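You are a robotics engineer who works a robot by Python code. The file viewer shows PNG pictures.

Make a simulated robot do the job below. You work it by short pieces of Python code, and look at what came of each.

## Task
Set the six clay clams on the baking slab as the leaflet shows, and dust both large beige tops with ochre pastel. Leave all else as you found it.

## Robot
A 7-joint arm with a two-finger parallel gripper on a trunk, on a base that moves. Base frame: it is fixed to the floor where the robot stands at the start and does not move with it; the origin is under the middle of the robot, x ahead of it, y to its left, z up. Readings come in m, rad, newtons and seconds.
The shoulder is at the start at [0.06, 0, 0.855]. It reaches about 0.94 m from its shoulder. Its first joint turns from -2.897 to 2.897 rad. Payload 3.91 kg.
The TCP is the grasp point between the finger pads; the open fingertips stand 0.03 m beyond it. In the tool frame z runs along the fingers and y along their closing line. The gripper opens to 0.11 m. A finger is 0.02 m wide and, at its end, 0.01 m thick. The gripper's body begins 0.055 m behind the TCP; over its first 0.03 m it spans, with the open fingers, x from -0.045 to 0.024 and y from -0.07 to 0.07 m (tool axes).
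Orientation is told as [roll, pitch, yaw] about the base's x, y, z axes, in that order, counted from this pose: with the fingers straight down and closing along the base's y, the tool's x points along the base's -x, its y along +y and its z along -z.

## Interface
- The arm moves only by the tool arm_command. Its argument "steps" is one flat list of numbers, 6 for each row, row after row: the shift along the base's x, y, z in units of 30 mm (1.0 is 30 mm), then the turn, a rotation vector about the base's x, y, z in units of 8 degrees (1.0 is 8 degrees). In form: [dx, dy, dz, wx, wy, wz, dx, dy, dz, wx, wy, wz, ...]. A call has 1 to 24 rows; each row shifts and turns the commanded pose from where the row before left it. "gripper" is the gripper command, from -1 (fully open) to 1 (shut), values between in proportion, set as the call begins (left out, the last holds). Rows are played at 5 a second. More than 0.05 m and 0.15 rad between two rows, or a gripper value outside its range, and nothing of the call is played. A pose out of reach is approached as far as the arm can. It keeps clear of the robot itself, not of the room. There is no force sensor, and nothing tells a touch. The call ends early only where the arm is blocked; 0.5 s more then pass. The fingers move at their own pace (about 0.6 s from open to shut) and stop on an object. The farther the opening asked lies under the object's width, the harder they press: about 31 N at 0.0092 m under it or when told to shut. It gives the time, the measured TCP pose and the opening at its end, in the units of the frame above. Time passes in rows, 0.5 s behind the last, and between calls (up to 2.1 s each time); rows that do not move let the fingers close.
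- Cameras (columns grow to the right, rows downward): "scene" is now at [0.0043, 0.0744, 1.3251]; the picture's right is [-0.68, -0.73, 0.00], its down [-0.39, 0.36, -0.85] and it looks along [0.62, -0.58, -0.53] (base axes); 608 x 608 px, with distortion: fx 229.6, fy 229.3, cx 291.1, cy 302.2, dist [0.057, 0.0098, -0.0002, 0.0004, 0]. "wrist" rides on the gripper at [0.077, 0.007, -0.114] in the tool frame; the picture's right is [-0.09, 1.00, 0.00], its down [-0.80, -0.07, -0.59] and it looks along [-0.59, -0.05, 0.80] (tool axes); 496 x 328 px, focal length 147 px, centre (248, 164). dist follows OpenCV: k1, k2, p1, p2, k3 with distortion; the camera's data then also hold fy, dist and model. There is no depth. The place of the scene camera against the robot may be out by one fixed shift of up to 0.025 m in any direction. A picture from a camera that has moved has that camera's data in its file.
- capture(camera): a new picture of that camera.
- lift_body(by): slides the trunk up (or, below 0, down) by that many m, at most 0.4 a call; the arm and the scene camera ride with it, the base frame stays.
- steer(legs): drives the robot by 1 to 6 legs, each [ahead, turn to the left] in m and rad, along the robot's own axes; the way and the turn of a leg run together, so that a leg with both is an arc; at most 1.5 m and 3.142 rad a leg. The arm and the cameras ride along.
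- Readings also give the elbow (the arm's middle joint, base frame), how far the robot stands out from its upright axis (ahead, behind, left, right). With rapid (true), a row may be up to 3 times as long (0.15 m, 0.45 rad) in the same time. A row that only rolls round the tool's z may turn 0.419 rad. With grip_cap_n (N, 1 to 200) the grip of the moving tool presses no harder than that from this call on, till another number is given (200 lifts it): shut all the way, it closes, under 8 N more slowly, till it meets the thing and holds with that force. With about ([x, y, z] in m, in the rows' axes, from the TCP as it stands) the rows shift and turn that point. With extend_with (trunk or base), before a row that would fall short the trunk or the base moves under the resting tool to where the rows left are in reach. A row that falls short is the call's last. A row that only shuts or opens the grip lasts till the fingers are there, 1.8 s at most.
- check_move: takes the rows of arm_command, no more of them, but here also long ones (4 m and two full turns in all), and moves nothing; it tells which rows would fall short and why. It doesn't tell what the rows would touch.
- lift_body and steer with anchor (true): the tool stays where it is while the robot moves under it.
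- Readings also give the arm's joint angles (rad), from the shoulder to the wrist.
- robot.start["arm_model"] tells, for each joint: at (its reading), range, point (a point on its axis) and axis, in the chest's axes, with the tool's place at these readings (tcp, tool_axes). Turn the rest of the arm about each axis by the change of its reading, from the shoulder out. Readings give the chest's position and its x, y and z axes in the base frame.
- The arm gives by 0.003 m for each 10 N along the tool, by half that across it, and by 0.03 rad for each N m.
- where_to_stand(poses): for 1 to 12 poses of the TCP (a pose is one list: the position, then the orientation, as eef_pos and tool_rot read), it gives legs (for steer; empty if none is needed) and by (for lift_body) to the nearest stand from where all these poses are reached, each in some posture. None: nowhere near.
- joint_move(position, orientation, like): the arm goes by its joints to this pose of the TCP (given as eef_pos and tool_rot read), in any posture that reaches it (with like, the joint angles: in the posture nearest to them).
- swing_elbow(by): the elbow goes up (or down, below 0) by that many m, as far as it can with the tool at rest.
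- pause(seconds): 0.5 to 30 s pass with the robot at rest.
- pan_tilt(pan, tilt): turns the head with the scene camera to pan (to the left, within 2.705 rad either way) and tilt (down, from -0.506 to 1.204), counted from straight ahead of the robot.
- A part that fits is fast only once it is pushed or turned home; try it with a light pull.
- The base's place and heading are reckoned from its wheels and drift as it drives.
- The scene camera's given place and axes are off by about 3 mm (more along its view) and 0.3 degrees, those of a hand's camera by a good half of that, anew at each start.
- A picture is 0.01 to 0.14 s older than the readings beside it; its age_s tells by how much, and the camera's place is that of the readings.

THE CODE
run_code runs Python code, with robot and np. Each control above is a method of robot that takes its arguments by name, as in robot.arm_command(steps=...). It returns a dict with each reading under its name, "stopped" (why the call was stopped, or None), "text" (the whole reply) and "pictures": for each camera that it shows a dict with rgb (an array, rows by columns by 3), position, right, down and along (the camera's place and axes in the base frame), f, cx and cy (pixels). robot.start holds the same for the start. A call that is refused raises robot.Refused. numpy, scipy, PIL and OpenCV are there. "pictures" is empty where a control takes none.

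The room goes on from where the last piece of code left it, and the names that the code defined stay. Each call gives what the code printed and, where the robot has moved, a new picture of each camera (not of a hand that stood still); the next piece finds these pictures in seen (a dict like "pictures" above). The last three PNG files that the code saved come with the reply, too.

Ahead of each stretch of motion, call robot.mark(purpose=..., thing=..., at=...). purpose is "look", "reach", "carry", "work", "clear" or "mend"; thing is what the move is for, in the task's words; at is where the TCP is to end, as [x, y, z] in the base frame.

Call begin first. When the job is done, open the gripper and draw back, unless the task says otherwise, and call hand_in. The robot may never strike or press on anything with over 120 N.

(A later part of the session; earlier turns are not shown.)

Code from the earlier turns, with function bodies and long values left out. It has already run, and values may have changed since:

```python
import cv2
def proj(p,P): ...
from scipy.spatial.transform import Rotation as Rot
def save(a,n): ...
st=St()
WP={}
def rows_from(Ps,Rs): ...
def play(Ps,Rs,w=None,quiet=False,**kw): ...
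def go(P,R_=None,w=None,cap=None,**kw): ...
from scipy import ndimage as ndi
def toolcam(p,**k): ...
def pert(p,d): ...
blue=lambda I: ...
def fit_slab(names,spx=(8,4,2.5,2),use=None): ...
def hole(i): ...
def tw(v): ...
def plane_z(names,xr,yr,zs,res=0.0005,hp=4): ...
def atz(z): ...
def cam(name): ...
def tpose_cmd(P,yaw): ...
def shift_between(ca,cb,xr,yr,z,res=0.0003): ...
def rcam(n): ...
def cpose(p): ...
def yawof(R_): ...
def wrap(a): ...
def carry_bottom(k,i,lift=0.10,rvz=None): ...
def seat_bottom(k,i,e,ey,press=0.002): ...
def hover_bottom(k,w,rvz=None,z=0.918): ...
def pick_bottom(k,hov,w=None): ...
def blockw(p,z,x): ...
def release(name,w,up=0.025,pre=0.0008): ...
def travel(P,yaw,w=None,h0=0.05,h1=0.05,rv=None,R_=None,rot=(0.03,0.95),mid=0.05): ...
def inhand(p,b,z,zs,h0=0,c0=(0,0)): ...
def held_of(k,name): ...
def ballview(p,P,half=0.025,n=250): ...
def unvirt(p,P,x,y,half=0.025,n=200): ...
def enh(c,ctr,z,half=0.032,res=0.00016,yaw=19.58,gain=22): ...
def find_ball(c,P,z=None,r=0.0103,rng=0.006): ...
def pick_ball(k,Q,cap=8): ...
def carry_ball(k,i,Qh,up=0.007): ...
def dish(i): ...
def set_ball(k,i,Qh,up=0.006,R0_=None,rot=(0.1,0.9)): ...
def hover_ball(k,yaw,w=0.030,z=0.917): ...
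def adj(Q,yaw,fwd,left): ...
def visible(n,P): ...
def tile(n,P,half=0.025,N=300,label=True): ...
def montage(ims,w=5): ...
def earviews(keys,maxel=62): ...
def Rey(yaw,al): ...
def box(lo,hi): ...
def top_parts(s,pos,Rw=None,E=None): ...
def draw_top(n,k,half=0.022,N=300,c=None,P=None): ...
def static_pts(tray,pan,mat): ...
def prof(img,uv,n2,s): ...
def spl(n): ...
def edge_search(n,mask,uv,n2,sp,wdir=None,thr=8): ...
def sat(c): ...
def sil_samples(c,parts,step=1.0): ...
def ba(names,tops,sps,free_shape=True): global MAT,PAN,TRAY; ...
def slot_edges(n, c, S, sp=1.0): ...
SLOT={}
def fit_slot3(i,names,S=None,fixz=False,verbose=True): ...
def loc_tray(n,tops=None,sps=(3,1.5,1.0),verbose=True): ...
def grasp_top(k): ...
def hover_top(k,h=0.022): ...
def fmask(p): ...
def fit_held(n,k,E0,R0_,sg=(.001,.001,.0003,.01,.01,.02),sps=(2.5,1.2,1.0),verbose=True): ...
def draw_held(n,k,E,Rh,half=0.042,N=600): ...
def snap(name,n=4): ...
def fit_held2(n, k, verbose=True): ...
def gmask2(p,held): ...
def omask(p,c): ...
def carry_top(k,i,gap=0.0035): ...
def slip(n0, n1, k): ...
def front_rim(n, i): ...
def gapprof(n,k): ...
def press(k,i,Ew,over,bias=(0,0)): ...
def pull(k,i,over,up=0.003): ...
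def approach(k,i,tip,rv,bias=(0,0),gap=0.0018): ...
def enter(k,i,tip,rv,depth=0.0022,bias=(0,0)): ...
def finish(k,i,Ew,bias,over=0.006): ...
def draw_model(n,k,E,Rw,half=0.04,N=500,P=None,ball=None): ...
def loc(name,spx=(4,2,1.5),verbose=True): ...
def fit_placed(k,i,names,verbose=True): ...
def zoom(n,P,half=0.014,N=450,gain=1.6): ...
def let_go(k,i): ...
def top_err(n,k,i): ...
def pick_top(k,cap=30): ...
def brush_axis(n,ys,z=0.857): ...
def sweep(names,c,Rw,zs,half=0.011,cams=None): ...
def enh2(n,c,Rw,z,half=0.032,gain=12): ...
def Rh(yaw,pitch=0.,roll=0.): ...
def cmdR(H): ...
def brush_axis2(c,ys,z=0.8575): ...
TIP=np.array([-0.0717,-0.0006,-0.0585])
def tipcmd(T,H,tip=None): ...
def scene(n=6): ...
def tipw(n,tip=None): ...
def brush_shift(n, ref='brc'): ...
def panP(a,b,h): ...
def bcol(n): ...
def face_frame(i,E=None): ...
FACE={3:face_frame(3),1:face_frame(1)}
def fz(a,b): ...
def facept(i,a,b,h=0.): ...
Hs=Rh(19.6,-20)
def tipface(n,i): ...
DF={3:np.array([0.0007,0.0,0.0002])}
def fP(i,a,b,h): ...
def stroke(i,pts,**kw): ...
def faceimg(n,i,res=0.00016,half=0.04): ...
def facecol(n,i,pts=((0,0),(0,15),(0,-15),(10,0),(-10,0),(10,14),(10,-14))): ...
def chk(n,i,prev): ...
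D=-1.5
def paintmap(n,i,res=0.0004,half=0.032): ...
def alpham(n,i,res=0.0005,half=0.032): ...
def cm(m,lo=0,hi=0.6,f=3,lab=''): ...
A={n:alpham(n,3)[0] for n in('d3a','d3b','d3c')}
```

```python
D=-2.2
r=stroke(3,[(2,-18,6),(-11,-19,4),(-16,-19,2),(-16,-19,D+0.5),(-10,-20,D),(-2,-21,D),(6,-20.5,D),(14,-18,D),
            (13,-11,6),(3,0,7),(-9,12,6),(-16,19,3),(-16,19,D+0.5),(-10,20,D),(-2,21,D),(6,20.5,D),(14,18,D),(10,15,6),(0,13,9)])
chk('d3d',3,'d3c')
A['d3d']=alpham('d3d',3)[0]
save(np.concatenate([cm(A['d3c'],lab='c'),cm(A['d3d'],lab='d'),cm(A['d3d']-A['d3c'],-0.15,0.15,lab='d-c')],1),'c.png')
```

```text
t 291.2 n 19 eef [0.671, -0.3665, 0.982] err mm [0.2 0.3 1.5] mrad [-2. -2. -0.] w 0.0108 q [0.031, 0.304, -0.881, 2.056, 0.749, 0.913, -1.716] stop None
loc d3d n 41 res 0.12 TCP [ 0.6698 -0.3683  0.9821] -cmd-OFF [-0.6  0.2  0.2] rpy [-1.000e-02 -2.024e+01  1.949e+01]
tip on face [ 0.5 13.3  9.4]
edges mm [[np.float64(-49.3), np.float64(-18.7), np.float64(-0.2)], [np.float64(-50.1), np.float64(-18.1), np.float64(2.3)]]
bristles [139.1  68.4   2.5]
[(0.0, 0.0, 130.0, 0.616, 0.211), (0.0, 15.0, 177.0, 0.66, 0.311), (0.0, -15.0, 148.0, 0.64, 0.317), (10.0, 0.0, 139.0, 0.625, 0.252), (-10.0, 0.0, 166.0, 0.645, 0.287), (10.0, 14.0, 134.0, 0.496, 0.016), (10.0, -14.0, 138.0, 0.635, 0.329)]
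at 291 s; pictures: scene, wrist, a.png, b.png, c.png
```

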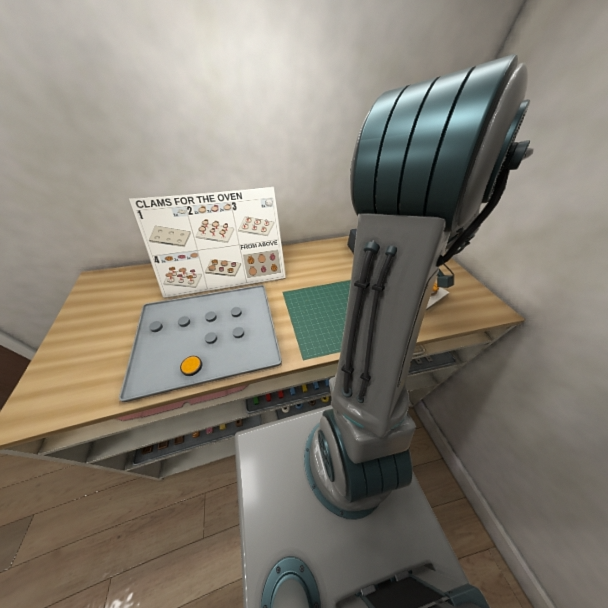

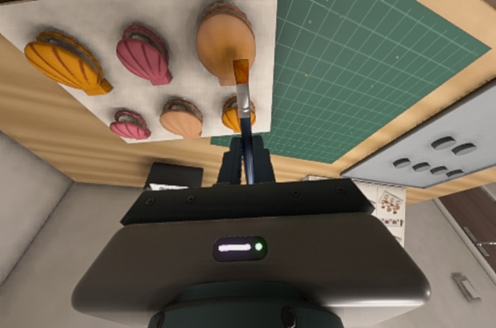

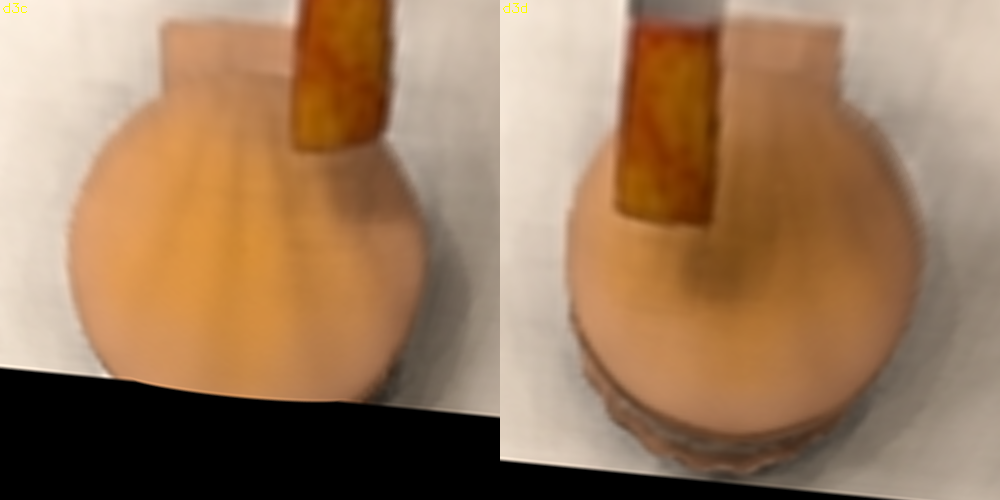

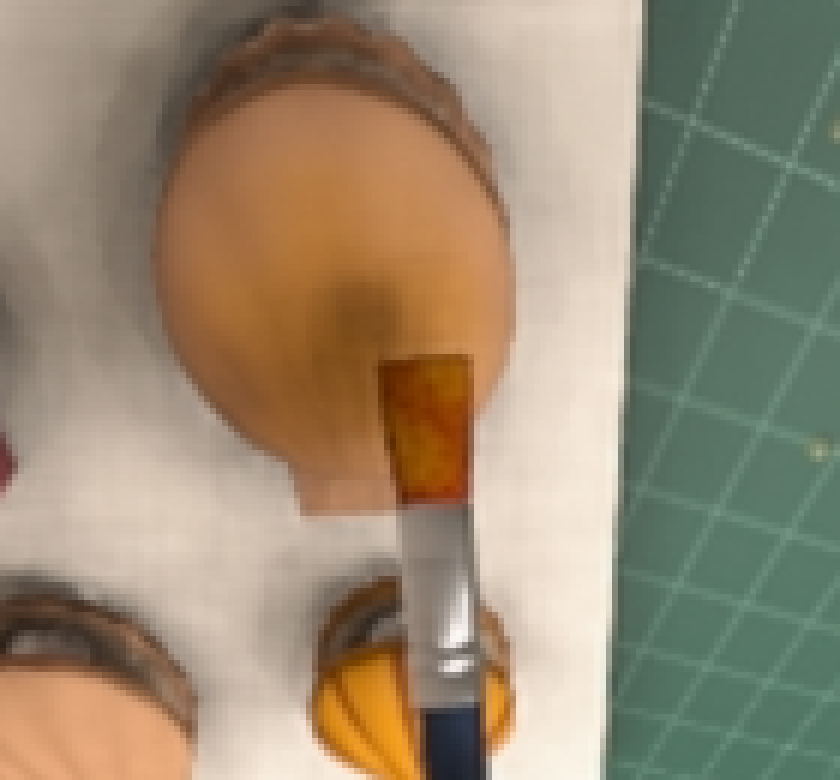

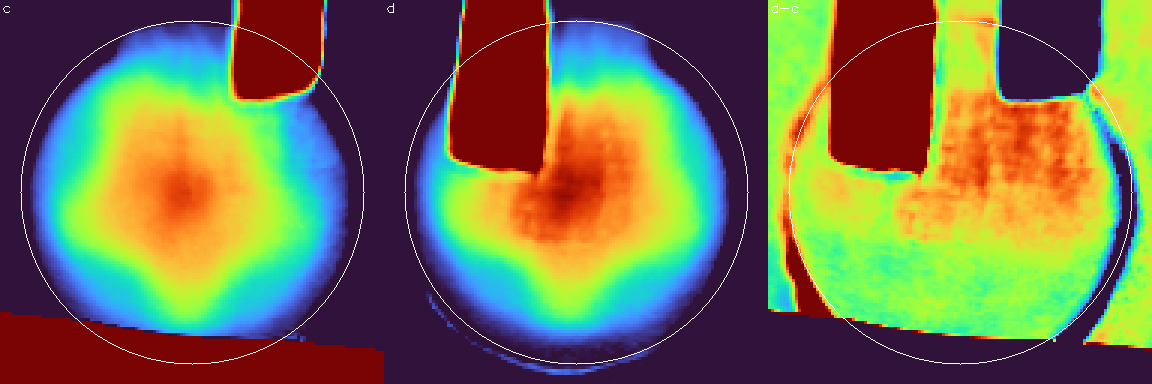

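```python
def al2(n,i,o=42.):
    im=alpham(n,i)[1];im=ndi.gaussian_filter(im,(1,1,0));return 1-((im[...,2]+o)/(im[...,0]+o))/((91.6+o)/(181+o))
A2={n:al2(n,3) for n in('d3a','d3b','d3c','d3d')}
save(np.concatenate([np.concatenate([cm(A2[n],0,0.4,lab=n) for n in('d3b','d3c','d3d')],1),np.concatenate([cm(A2['d3a'],-0.1,0.1,lab='a'),cm(A2['d3c']-A2['d3b'],-0.1,0.1,lab='c-b'),cm(A2['d3d']-A2['d3c'],-0.1,0.1,lab='d-c')],1)],0),'a.png')
def lobes(m,rho=(0.014,0.019),b0=0.0):
    return [[round(float(ndi.map_coordinates(m,[[(0.032-r_*np.cos(t))/0.0005],[(0.032-b0-r_*np.sin(t))/0.0005]],order=1)[0]),3) for t in np.radians([180,108,36,-36,-108])] for r_ in rho]
for n in A2: print(n,lobes(A2[n],b0=0.001))
```

```text
d3a [[-0.0, 0.001, 0.017, 0.006, 0.008], [0.001, -0.001, 0.016, 0.013, 0.014]]
d3b [[0.265, 0.271, 0.245, 0.109, 0.179], [0.21, 0.213, 0.183, 0.067, 0.122]]
d3c [[0.27, 0.274, 0.283, 0.229, 0.236], [0.215, 0.215, 0.224, 0.27, 0.183]]
d3d [[0.254, 0.265, 0.542, 0.258, 0.25], [0.202, 0.217, 0.582, 0.211, 0.205]]
at 291 s; pictures: a.png
```

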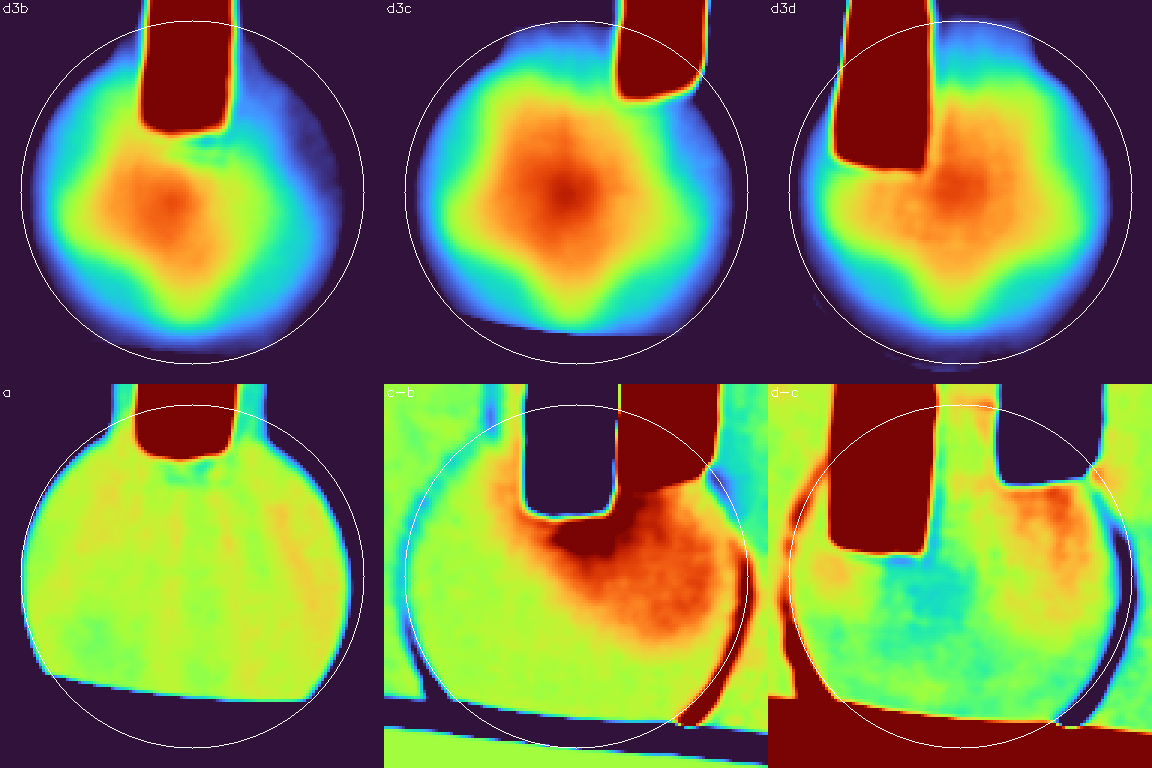

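```python
for ns in (['d3v'],['d3a','d3b'],['d3c','d3d'],['tB1r','d3v','d3a','d3b','d3c','d3d']): fit_placed('tB1',1,ns)
DF[1]=np.array([0.0005,0.0,0.0])
Pg=fP(1,-23,0,9)
robot.mark(purpose="carry", thing="loaded brush to the back-middle large beige top", at=[float(x) for x in Pg])
r=go(Pg,cmdR(Hs),via=[st.P+[0.005,-0.005,0.03],Pg+[-0.01,0.007,0.035]])
p=snap('d1v');Pt,Rt=loc('d1v');print('tip on face',tipface('d1v',1));brush_shift('d1v');print(bcol('d1v'))
save(p['rgb'].repeat(2,0).repeat(2,1),'a.png')
```

```text
tB1 root mm [-0.63  0.93  1.07] rot deg [-0.5 -0.5  0.1] n 32 res 0.08
tB1 root mm [-2.27  2.26  3.17] rot deg [-1.6 -1.6 -0.2] n 66 res 0.07
tB1 root mm [-1.85  1.35  2.38] rot deg [-2.1 -1.5 -0.6] n 63 res 0.1
tB1 root mm [-0.36  0.52  1.9 ] rot deg [ 0.3 -1.6 -1. ] n 192 res 0.1
t 293.1 n 4 eef [0.7624, -0.4382, 0.9859] err mm [0.7 0.8 2.6] mrad [-2. -2. -0.] w 0.0108 q [0.188, 0.593, -0.808, 1.651, 0.871, 1.107, -1.672] stop None
loc d1v n 52 res 0.12 TCP [ 0.7614 -0.4399  0.9858] -cmd-OFF [0.1 0.8 1.2] rpy [  0.03 -20.35  19.46]
tip on face [-21.9   0.7   9.9]
edges mm [[np.float64(-49.3), np.float64(-18.7), np.float64(-0.2)], [np.float64(-50.1), np.float64(-18.1), np.float64(2.4)]]
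[144.6  71.7   2.6]
at 293 s; pictures: scene, wrist, a.png
```

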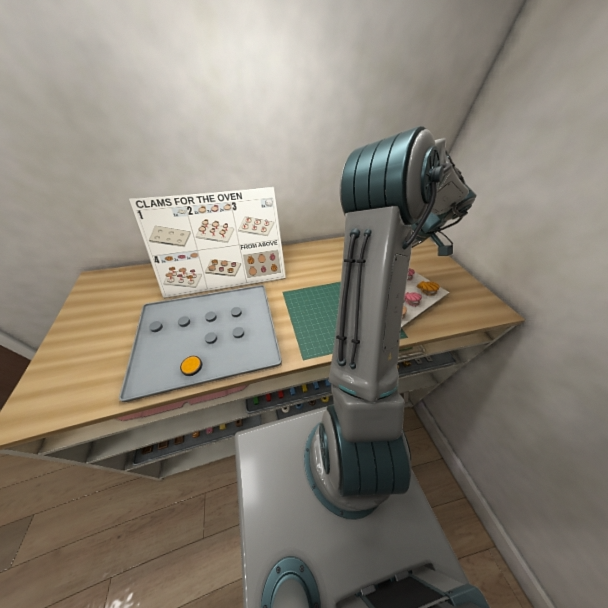

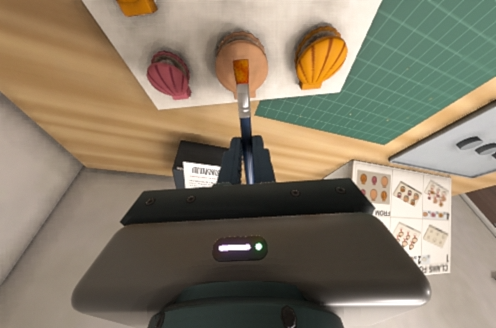

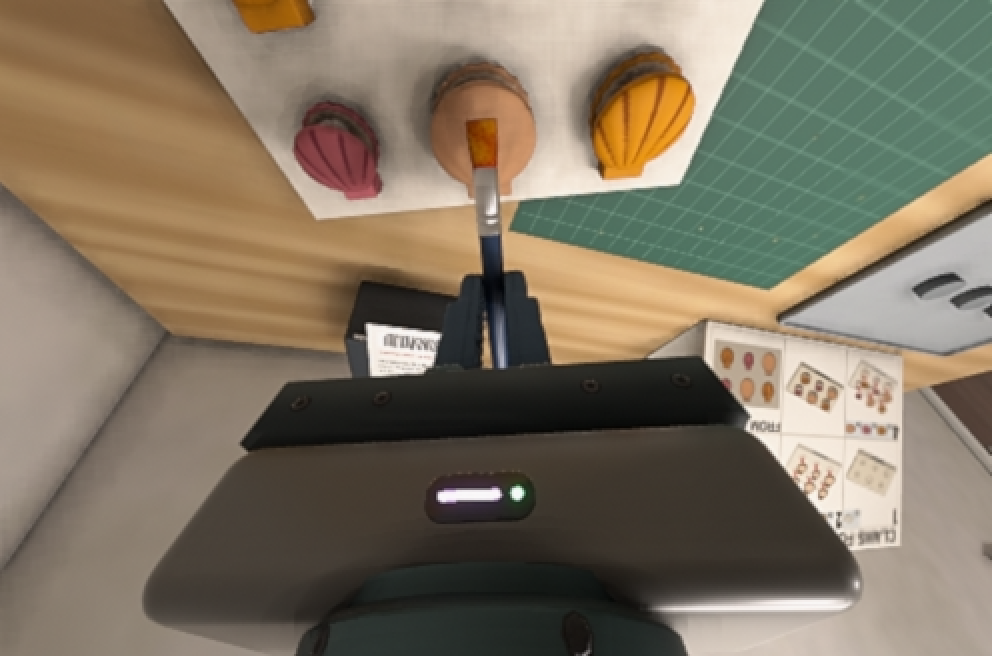

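```python
ns=['brc','pn0','d3v','d3a','d3b','d3c','d3d','d1v']
ims=[]
for n in ns:
    im=cv2.resize(WP[n]['rgb'][52:190,228:262],None,fx=5,fy=7,interpolation=cv2.INTER_CUBIC).copy();cv2.putText(im,n,(2,12),0,.45,(255,255,0),1)
    for row in (62,85,117,138): cv2.line(im,(0,int((row-52+.5)*7)),(25,int((row-52+.5)*7)),(0,255,0),1)
    ims.append(im)
save(np.concatenate(ims,1),'a.png')
from scipy.ndimage import map_coordinates
def edge_row(n,r0,r1,c0,c1,ch):
    a=WP[n]['rgb'].astype(float)[:,c0:c1].mean(1)@ch;rr=np.arange(r0,r1,0.02);g=np.abs(np.gradient(map_coordinates(a,[rr],order=3)));k=g>0.5*g.max();return round(float((rr*g)[k].sum()/g[k].sum()),2)
for n in ns+['pn1','pn2']:
    print(n,'tip',edge_row(n,55,67,237,244,[0,0,1.]),'root',edge_row(n,80,89,239,247,[0,0,1.]),'ferrule end',edge_row(n,114.5,121,241,249,[1.,0,0]),'w',WP[n]['w'])
```

```text
brc tip 61.34 root 84.65 ferrule end 116.62 w 0.0108
pn0 tip 61.49 root 85.87 ferrule end 116.7 w 0.0108
d3v tip 60.33 root 83.18 ferrule end 116.79 w 0.0108
d3a tip 58.24 root 83.2 ferrule end 116.79 w 0.0108
d3b tip 55.58 root 83.1 ferrule end 117.07 w 0.0108
d3c tip 59.0 root 83.08 ferrule end 117.32 w 0.0108
d3d tip 58.84 root 83.06 ferrule end 117.45 w 0.0108
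d1v tip 58.89 root 83.08 ferrule end 117.45 w 0.0108
pn1 tip 60.37 root 83.44 ferrule end 116.78 w 0.0108
pn2 tip 58.84 root 83.35 ferrule end 116.86 w 0.0108
at 293 s; pictures: a.png
```

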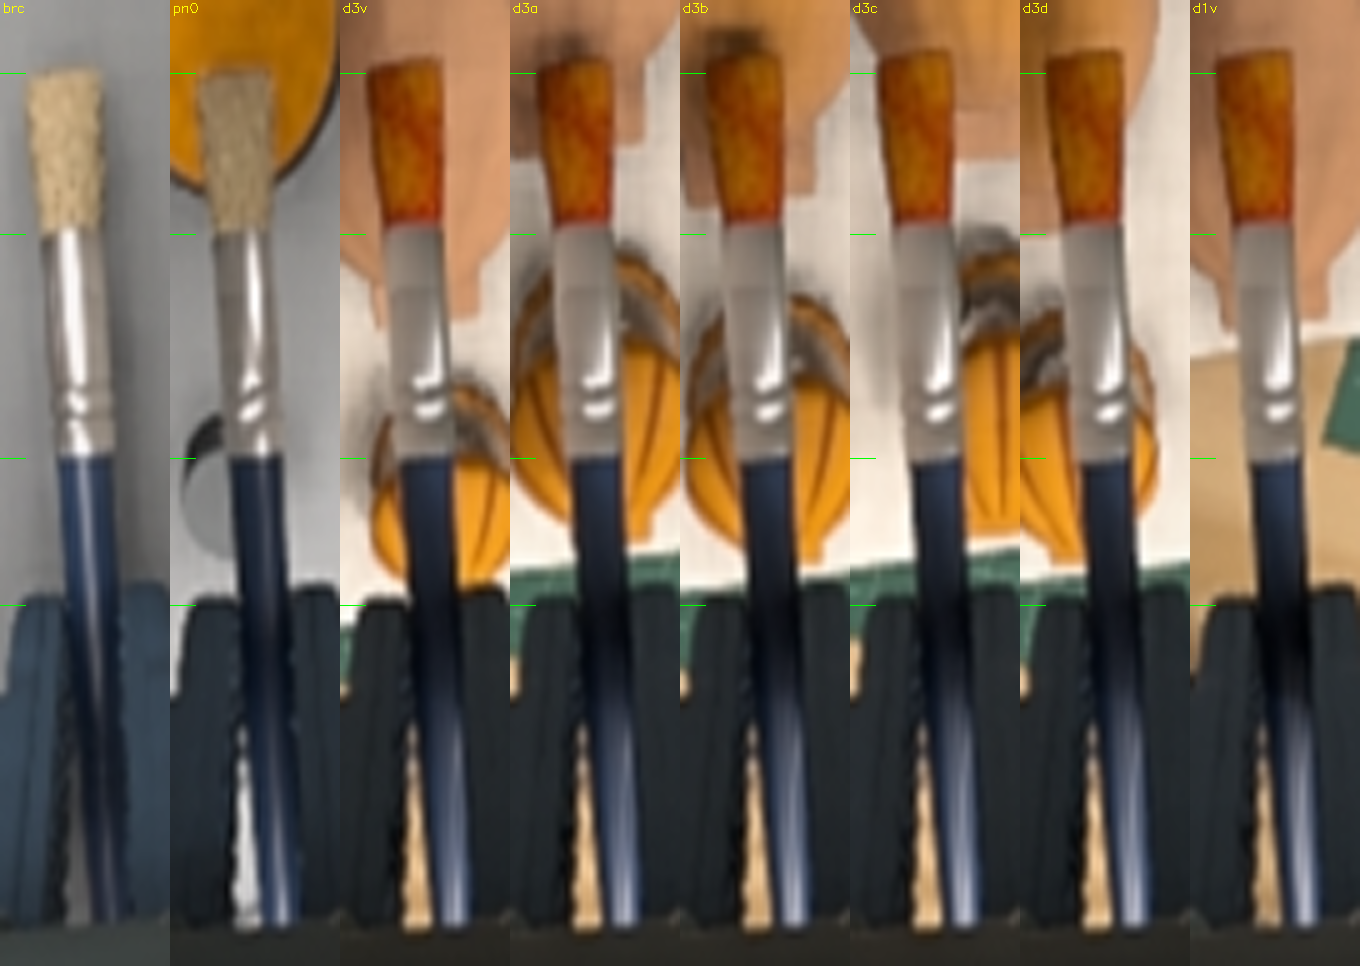

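```python
cT=toolcam(WP['d1v']);dB=np.array([-np.cos(np.radians(20)),0,-np.sin(np.radians(20))]);nB=np.array([-np.sin(np.radians(20)),0,np.cos(np.radians(20))])
G0=np.array([0.003,-0.0001,-0.0313])
def brushpts(th,sl=0.,G=G0):
    P=np.array([TIP+0.0003*dB+0.001*nB,TIP-0.0182*dB+0.003*nB,TIP-0.0493*dB+0.0055*nB,TIP])+sl*dB
    return (P-G)@Rot.from_rotvec([0,th,0]).as_matrix().T+G
for G in (G0,G0+0.004*dB,G0-0.004*dB):
  for th in (0,1,2,3,4,5,6):
    P=brushpts(np.radians(th),0,G);print(th,np.round(proj(cT,P[:3])[:,1]-proj(cT,brushpts(0)[:3])[:,1],2),np.round((P[3]-TIP)*1000,1))
```

```text
0 [0. 0. 0.] [0. 0. 0.]
1 [-0.54 -0.2   0.09] [-0.5  0.   1.3]
2 [-1.06 -0.39  0.2 ] [-0.9  0.   2.6]
3 [-1.56 -0.55  0.31] [-1.3  0.   3.9]
4 [-2.04 -0.69  0.43] [-1.7  0.   5.3]
5 [-2.49 -0.81  0.57] [-2.1 -0.   6.6]
6 [-2.92 -0.92  0.71] [-2.4  0.   8. ]
0 [0. 0. 0.] [0. 0. 0.]
1 [-0.51 -0.19  0.09] [-0.4  0.   1.2]
2 [-1.   -0.35  0.2 ] [-0.9  0.   2.5]
3 [-1.48 -0.5   0.31] [-1.3  0.   3.7]
4 [-1.93 -0.63  0.43] [-1.6  0.   5. ]
5 [-2.36 -0.74  0.56] [-2.  -0.   6.3]
6 [-2.76 -0.83  0.7 ] [-2.3  0.   7.6]
0 [0. 0. 0.] [0. 0. 0.]
1 [-0.57 -0.22  0.09] [-0.5  0.   1.4]
2 [-1.12 -0.42  0.2 ] [-0.9  0.   2.8]
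3 [-1.64 -0.6   0.31] [-1.4  0.   4.1]
4 [-2.15 -0.76  0.44] [-1.8  0.   5.5]
5 [-2.63 -0.89  0.58] [-2.2 -0.   6.9]
6 [-3.08 -1.    0.73] [-2.6  0.   8.4]
at 293 s; pictures: none, as the robot has not moved
```

```python
TIP_0=TIP.copy();TIP=brushpts(np.radians(5.7))[3];print(TIP,tipface('d1v',1))
DF[1]=np.array([-0.0003,-0.0007,-0.0005])
robot.mark(purpose="work", thing="dust the back-middle large beige top with ochre pastel", at=[float(x) for x in fP(1,18,11.5,-0.8)])
pts=[(-22,0,7),(-19,0,2),(-17,0,0.6),(-10,0,0.1),(-2,0,0.1),(6,0,0.1),(13,0,0.1),(18,0,0.1),
     (16,-4,6),(3,-9,7),(-11,-12,6),(-18,-13,4),(-18,-13,0.6),(-12,-13,0),(-4,-13.5,0),(4,-13.5,0),(11,-13,0),(17,-11.5,0),
     (16,-6,6),(3,3,7),(-11,10,6),(-18,13,4),(-18,13,0),(-12,13,-0.7),(-4,13.5,-0.7),(4,13.5,-0.7),(11,13,-0.7),(17,11.5,-0.7),(14,13,7),(8,16,17)]
r=stroke(1,pts[:21]);r=stroke(1,pts[21:])
def chk2(n,i,prev):
    p=snap(n);Pt,Rt=loc(n);print('tip on face',tipface(n,i));print('bristles',bcol(n))
    print('tip',edge_row(n,53,67,237,244,[0,0,1.]),'ferrule end',edge_row(n,114.5,121,241,249,[1.,0,0]))
    A2[n]=al2(n,i);print(lobes(A2[n],b0=0.001))
    save(np.concatenate([faceimg(prev,i),faceimg(n,i)],1),'a.png')
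    save(np.concatenate([cm(A2['d3d'],0,0.4,lab='d3d'),cm(al2(prev,i),0,0.4,lab=prev),cm(A2[n],0,0.4,lab=n)],1),'b.png')
chk2('d1a',1,'d1v')
```

```text
[-0.07403215 -0.0006     -0.05094633] [-28.    0.7  17.9]
t 297.8 n 21 eef [0.7733, -0.4246, 0.9757] err mm [0.5 0.1 3. ] mrad [-2. -2. -0.] w 0.0108 q [0.155, 0.604, -0.808, 1.669, 0.888, 1.079, -1.662] stop None
t 300.1 n 9 eef [0.7906, -0.4121, 0.9783] err mm [ 0.3 -0.2 -0.5] mrad [-2. -2. -2.] w 0.0108 q [0.129, 0.602, -0.791, 1.646, 0.873, 1.07, -1.604] stop None
loc d1a n 50 res 0.11 TCP [ 0.7902 -0.4131  0.9804] -cmd-OFF [0.3 0.5 0.3] rpy [ 2.000e-02 -2.023e+01  1.936e+01]
tip on face [ 8.3 16.1 16.7]
bristles [151.7  84.6   9.5]
tip 57.59 ferrule end 117.96
[[0.268, 0.273, 0.231, 0.2, 0.234], [0.214, 0.216, 0.173, 0.149, 0.183]]
at 300 s; pictures: scene, wrist, a.png, b.png
```

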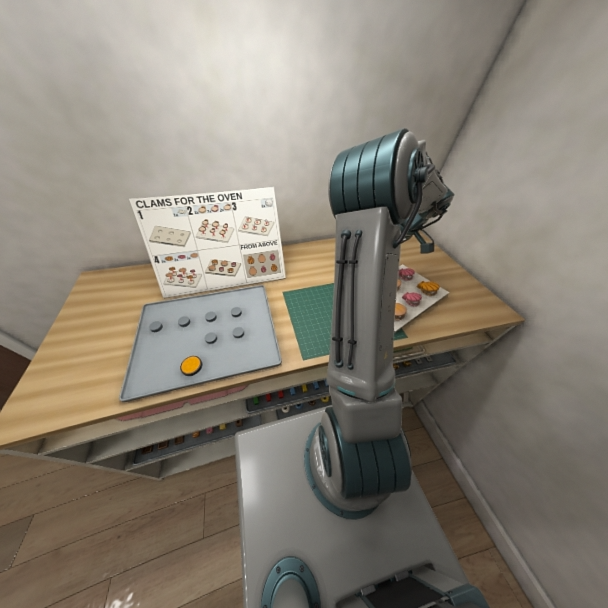

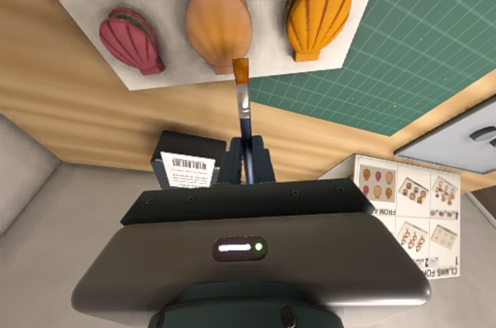

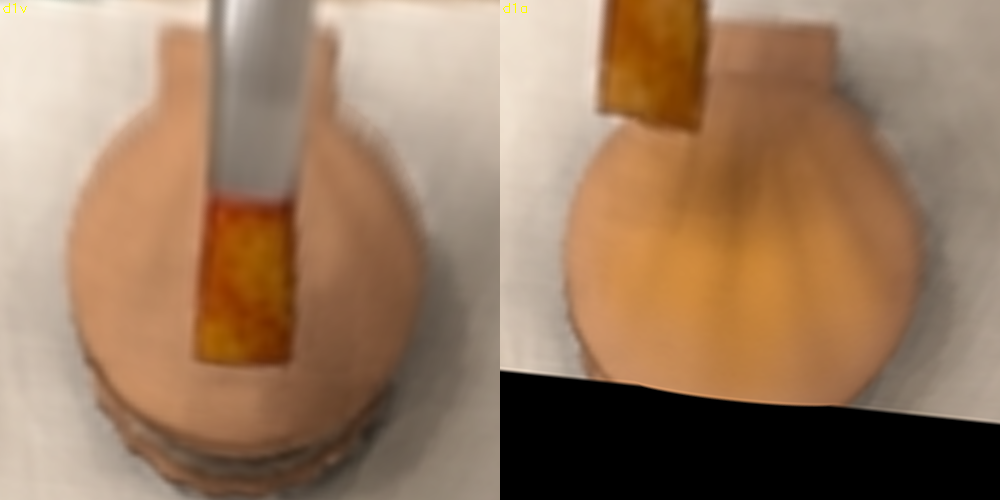

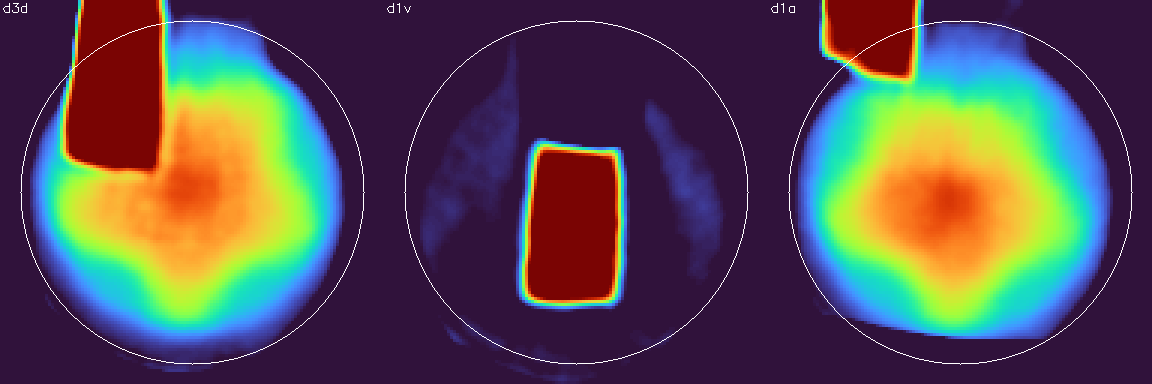

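```python
TIP=brushpts(np.radians(8.4))[3];print(TIP,tipface('d1a',1))
pts=[(-3,3,12),(-10,-8,7),(-12,-13,3.5),(-10,-14,1.7),(-5,-14,1.4),(1,-13.5,1.2),(7,-12,1.0),(12,-9,0.7),(15,-5,0.4),
     (12,0,5),(3,8,5),(-3,12,3),(0,13,0.6),(5,12,0.4),(10,9,0.2),(14,5,0.0),(16,0,-0.2),(15,-5,5),(10,-12,14),(4,-20,22)]
r=stroke(1,pts)
chk2('d1b',1,'d1a')
```

```text
[-0.07607577 -0.0006     -0.03948248] [ 0.4 16.1 24.8]
t 304.5 n 20 eef [0.806, -0.4443, 0.9754] err mm [0.6 0.5 1.5] mrad [-2. -2. -2.] w 0.0108 q [0.206, 0.691, -0.78, 1.511, 0.904, 1.134, -1.607] stop None
loc d1b n 51 res 0.12 TCP [ 0.8057 -0.4468  0.976 ] -cmd-OFF [ 0.7 -0.3  0.8] rpy [-1.000e-02 -2.022e+01  1.937e+01]
tip on face [  4.2 -20.9  22.4]
bristles [159.   93.4  18. ]
tip 56.47 ferrule end 120.23
[[0.28, 0.304, 0.377, 0.39, 0.33], [-0.144, 0.218, 0.291, 0.318, 0.268]]
at 304 s; pictures: scene, wrist, a.png, b.png
```

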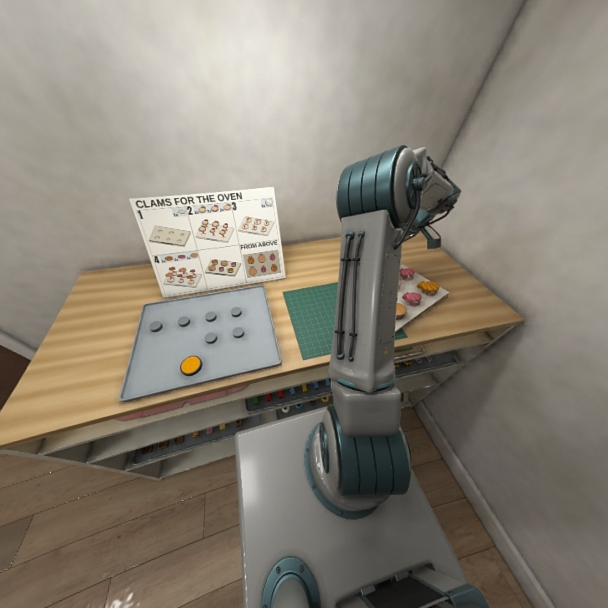

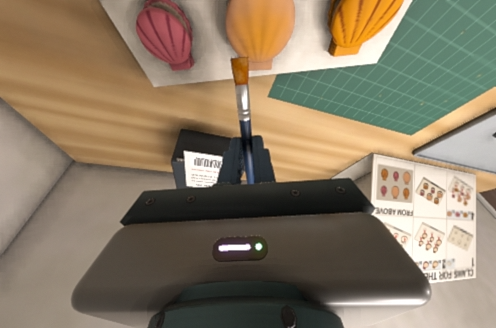

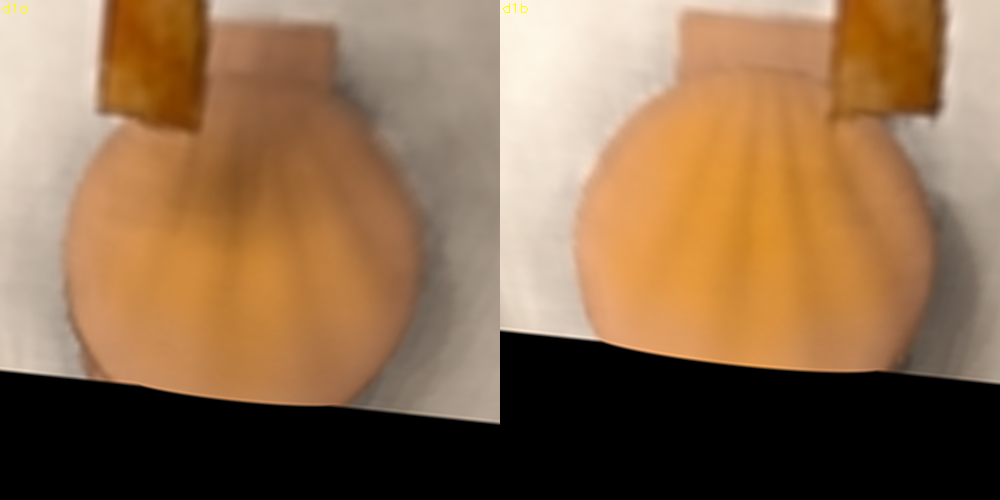

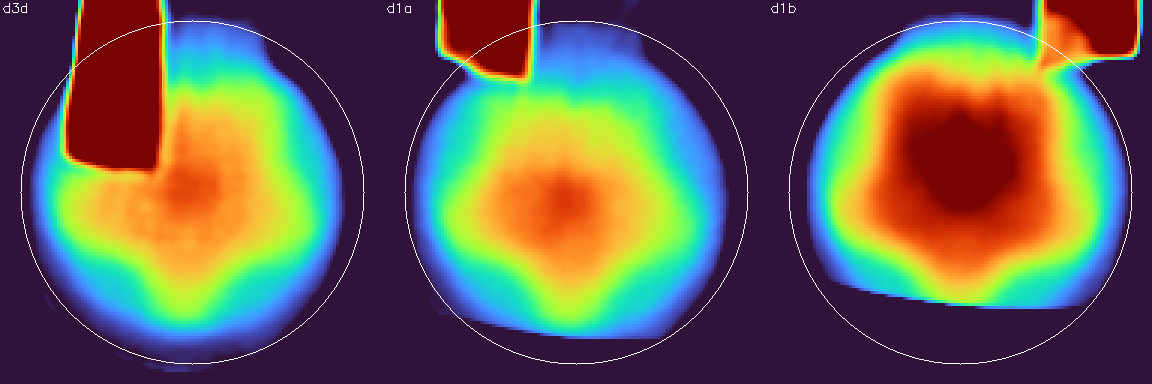

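```python
def brushpts(th,sl=0.,G=G0):
    P=np.array([TIP_0+0.0003*dB+0.001*nB,TIP_0-0.0182*dB+0.003*nB,TIP_0-0.0493*dB+0.0055*nB,TIP_0])+sl*dB
    return (P-G)@Rot.from_rotvec([0,th,0]).as_matrix().T+G
for th in (0,4,6,8,10,12,14,16,18,20):
    P=brushpts(np.radians(th));print(th,np.round(proj(cT,P[:3])[:,1]-proj(cT,brushpts(0)[:3])[:,1]+[61.4,84.6,116.66],2),np.round((P[3]-TIP_0)*1000,1))
print([ (n,edge_row(n,53,67,237,244,[0,0,1.]),edge_row(n,80,89,239,247,[0,0,1.]),edge_row(n,114.5,124,241,249,[1.,0,0]),WP[n]['w']) for n in('d3d','d1a','d1b')])
for n in('d1v','d1a','d1b'):
    print(n);fit_placed('tB1',1,[n]);fit_placed('tO1',0,[n]);fit_placed('tP1',2,[n])
ims=[draw_model(n,k,SLOT[i][:3]+[0,0,0.0012],Rey(SLOT[i][3],0),half=0.045,N=400) for n in('d1a','d1b') for k,i in(('tO1',0),('tB1',1),('tP1',2))]
save(np.concatenate([np.concatenate(ims[:3],1),np.concatenate(ims[3:],1)],0),'a.png')
save(np.concatenate([cv2.resize(WP[n]['rgb'][0:140,110:400],None,fx=4,fy=4,interpolation=cv2.INTER_CUBIC) for n in('d1a','d1b')],0),'b.png')
```

```text
0 [ 61.4   84.6  116.66] [0. 0. 0.]
4 [ 59.36  83.91 117.09] [-1.7  0.   5.3]
6 [ 58.48  83.68 117.37] [-2.4  0.   8. ]
8 [ 57.69  83.55 117.7 ] [-3.1  0.  10.7]
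10 [ 57.01  83.51 118.06] [-3.6  0.  13.4]
12 [ 56.45  83.56 118.47] [-4.   0.  16.1]
14 [ 56.01  83.71 118.92] [-4.4  0.  18.9]
16 [ 55.7   83.97 119.41] [-4.6 -0.  21.6]
18 [ 55.54  84.33 119.94] [-4.7  0.  24.4]
20 [ 55.52  84.81 120.52] [-4.8  0.  27.2]
[('d3d', 58.84, 83.06, 117.45, 0.0108), ('d1a', 57.59, 83.07, 117.96, 0.0108), ('d1b', 56.47, 84.21, 120.3, 0.0108)]
d1v
tB1 root mm [-1.63  0.29  4.02] rot deg [-1.1 -1.2 -0.8] n 48 res 0.06
tO1 root mm [-0.73 -1.22  2.6 ] rot deg [-0.3  0.9 -0.6] n 61 res 0.1
tP1 root mm [-0.3  -0.18  1.93] rot deg [-1.1 -1.7 -0.2] n 48 res 0.1
d1a
tB1 root mm [-0.2   0.1   3.17] rot deg [-1.3 -0.7 -2. ] n 50 res 0.09
tO1 root mm [ 0.14 -0.61  2.02] rot deg [-0.   0.4 -0.9] n 54 res 0.07
tP1 root mm [ 0.24 -0.22  1.47] rot deg [ 0.6 -0.9  0.2] n 52 res 0.07
d1b
tB1 root mm [ 0.14 -2.32  4.21] rot deg [ 0.7 -0.3 -2.7] n 48 res 0.08
tO1 root mm [0.6  0.05 0.97] rot deg [ 0.2  0.7 -0.4] n 50 res 0.12
tP1 root mm [-0.11  0.    2.6 ] rot deg [ 1.  -0.  -1.2] n 55 res 0.13
at 304 s; pictures: a.png, b.png
```

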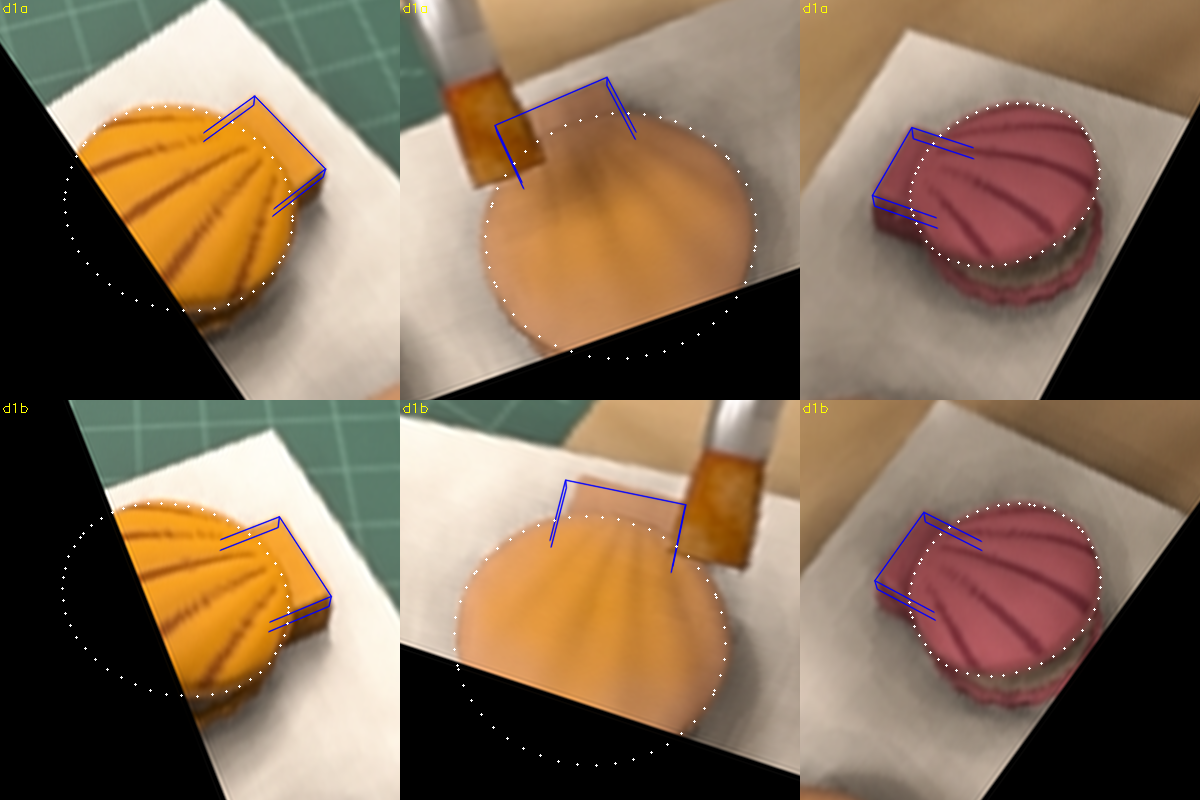

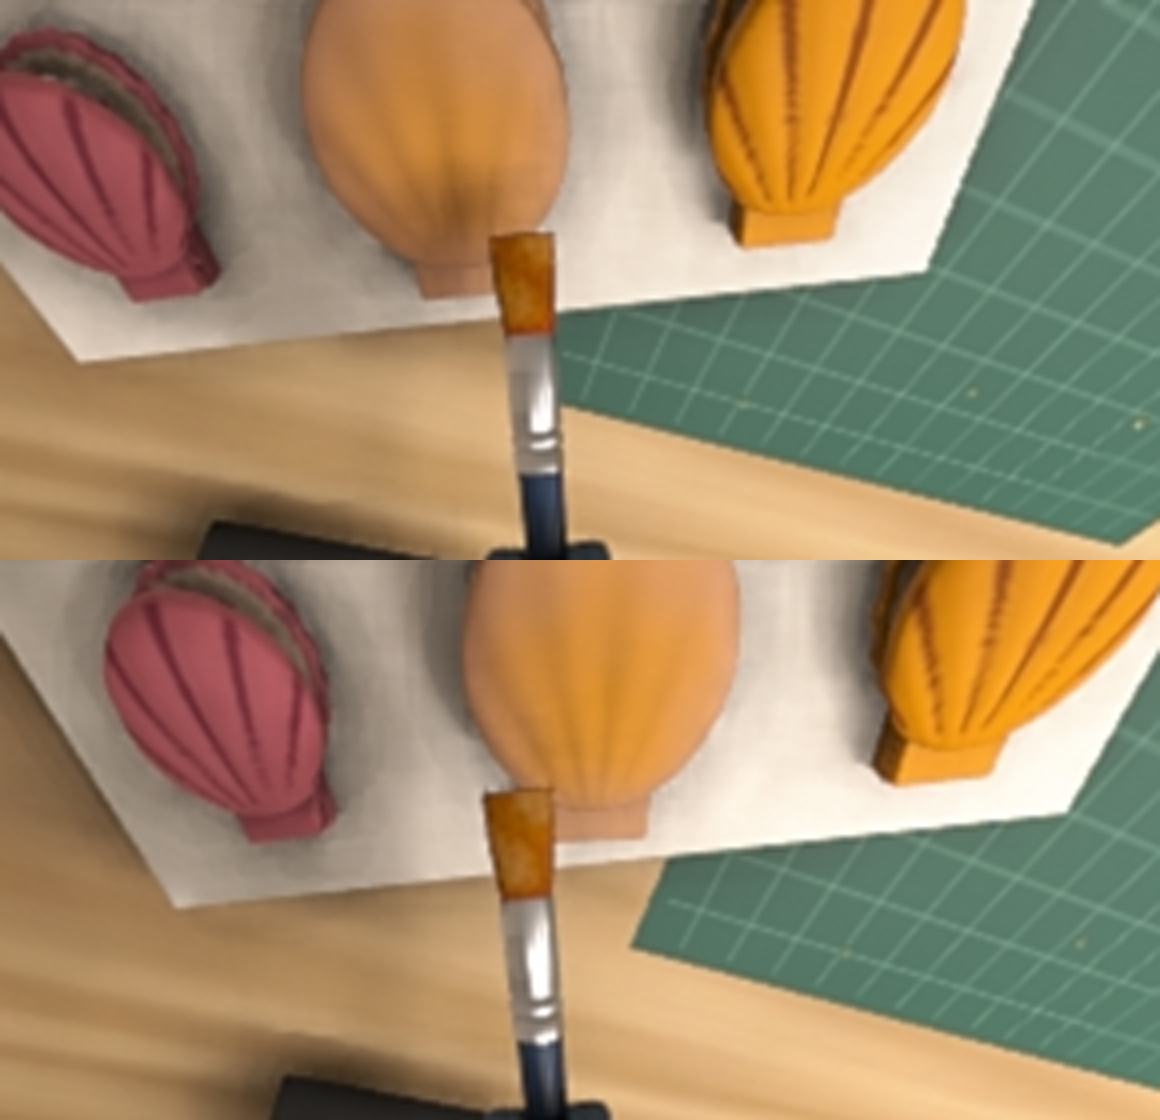

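```python
TIP_used=TIP.copy()
TIP=brushpts(np.radians(16.0),-0.0005)[3];print(TIP_used,TIP)
C,Rs_=FACE[1];FACE[1]=(C+Rey(SLOT[1][3],0)@[0.0012,-0.0016,0],Rs_)
def lowest(tip,th,H):
    # lowest bristle edge relative to the face, for a given commanded tip point
    Rb=H@Rot.from_rotvec([0,np.radians(th),0]).as_matrix();return tip-0.0021*(Rb@nB)
Hs_old=Hs.copy()
# where the real tip stood in the deepest rows of the last pass, in face coordinates
C,Rs_=FACE[1]
for q in [(-10,-14,1.7),(1,-13.5,1.2),(15,-5,0.4),(0,13,0.6),(10,9,0.2),(16,0,-0.2)]:
    Cold=C-Rey(SLOT[1][3],0)@[0.0012,-0.0016,0];T=Cold+Rs_@[q[0]/1e3,q[1]/1e3,fz(q[0]/1e3,q[1]/1e3)+q[2]/1e3]
    T=T+Hs@(TIP-TIP_used);u=Rs_.T@(T-C);print(q,np.round(1000*np.r_[u[:2],u[2]-fz(u[0],u[1])],1))
Hs=Rh(19.6,-32)
print(robot.check_move(steps=rows_from([fP(1,-18,0,8),fP(1,15,0,0),fP(3,-18,0,20),fP(3,15,0,0)],[cmdR(Hs)]*4))['text'])
```

```text
[-0.07607577 -0.0006     -0.03948248] [-0.0758048  -0.0006     -0.03682133]
(-10, -14, 1.7) [-12.4 -12.4   3.9]
(1, -13.5, 1.2) [ -1.4 -11.9   3.1]
(15, -5, 0.4) [12.6 -3.4  2.1]
(0, 13, 0.6) [-2.4 14.6  3. ]
(10, 9, 0.2) [ 7.6 10.6  2.3]
(16, 0, -0.2) [13.6  1.6  1.6]
every row is in reach
at 304 s; pictures: scene, wrist
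```

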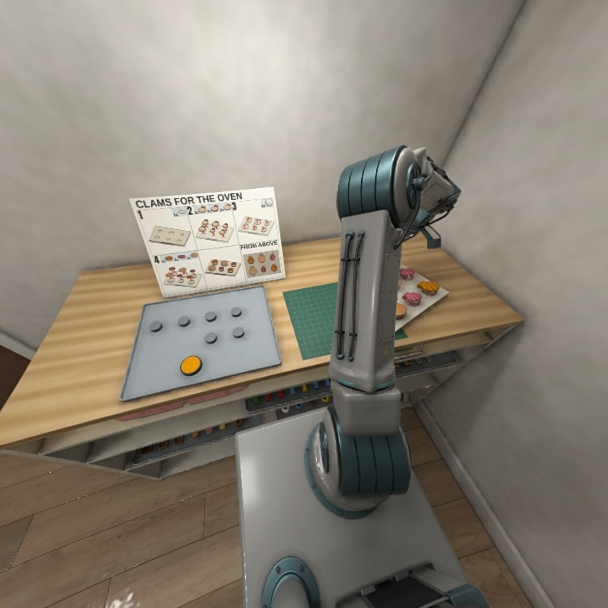

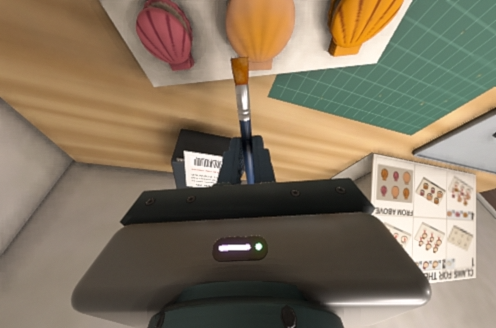

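```python
robot.mark(purpose="work", thing="dust the back-middle large beige top with ochre pastel", at=[float(x) for x in fP(1,4,-13,-0.5)])
pts=[(-3,-15,19),(-10,-9,14),(-16,-3,9),(-19,0,4.5),(-18,0,1.3),(-12,0,0.8),(-5,0,0.5),(2,0,0.3),
     (0,4,4.5),(-9,10,5.5),(-15,12,4),(-14,12,1.0),(-8,13,0.6),(-2,13.5,0.3),(4,13,0.1),
     (2,7,5),(-7,-5,6),(-15,-12,4),(-14,-12,0.4),(-8,-13,0.0),(-2,-13.5,-0.3),(4,-13,-0.5),(2,-14,7),(-8,-17,20)]
Ps=[];Rs=[]
for j,q in enumerate(pts):
    H_=Rh(19.6,-20-12*min(1,(j+1)/3));Ps.append(tipcmd(facept(1,q[0]/1e3,q[1]/1e3,q[2]/1e3)+DF[1],H_));Rs.append(cmdR(H_))
r=play(Ps,Rs)
def chk2(n,i,prev,hi=0.55):
    p=snap(n);Pt,Rt=loc(n);print('tip on face',tipface(n,i));print('bristles',bcol(n),round((bcol(n)[1]+42)/(bcol(n)[0]+42),3))
    print('tip',edge_row(n,52,67,237,244,[0,0,1.]),'root',edge_row(n,80,91,239,247,[0,0,1.]),'ferrule end',edge_row(n,114.5,128,241,249,[1.,0,0]))
    A2[n]=al2(n,i);print(lobes(A2[n],b0=0.001))
    save(np.concatenate([faceimg(prev,i),faceimg(n,i)],1),'a.png')
    save(np.concatenate([cm(A2['d3d'],0,hi,lab='d3d'),cm(al2(prev,i),0,hi,lab=prev),cm(A2[n],0,hi,lab=n)],1),'b.png')
chk2('d1c',1,'d1b');print(lobes(al2('d1b',1),b0=0.001))
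```

```text
t 309.9 n 24 eef [0.783, -0.4515, 0.9857] err mm [0.7 0.1 2.5] mrad [-1.  2. -6.] w 0.0111 q [0.316, 0.607, -0.707, 1.641, 1.073, 1.115, -1.815] stop None
loc d1c n 37 res 0.1 TCP [ 0.7813 -0.4534  0.9856] -cmd-OFF [-0.6 -0.1  1.1] rpy [  0.16 -32.03  19.21]
tip on face [ -9.1 -17.   20.4]
bristles [146.9  93.5  37.2] 0.717
tip 56.5 root 85.07 ferrule end 119.59
[[0.478, 0.476, 0.495, 0.438, 0.431], [0.295, 0.295, 0.332, 0.256, 0.275]]
[[0.3, 0.332, 0.381, 0.357, 0.32], [0.217, 0.258, 0.31, 0.296, 0.254]]
at 310 s; pictures: scene, wrist, a.png, b.png
```

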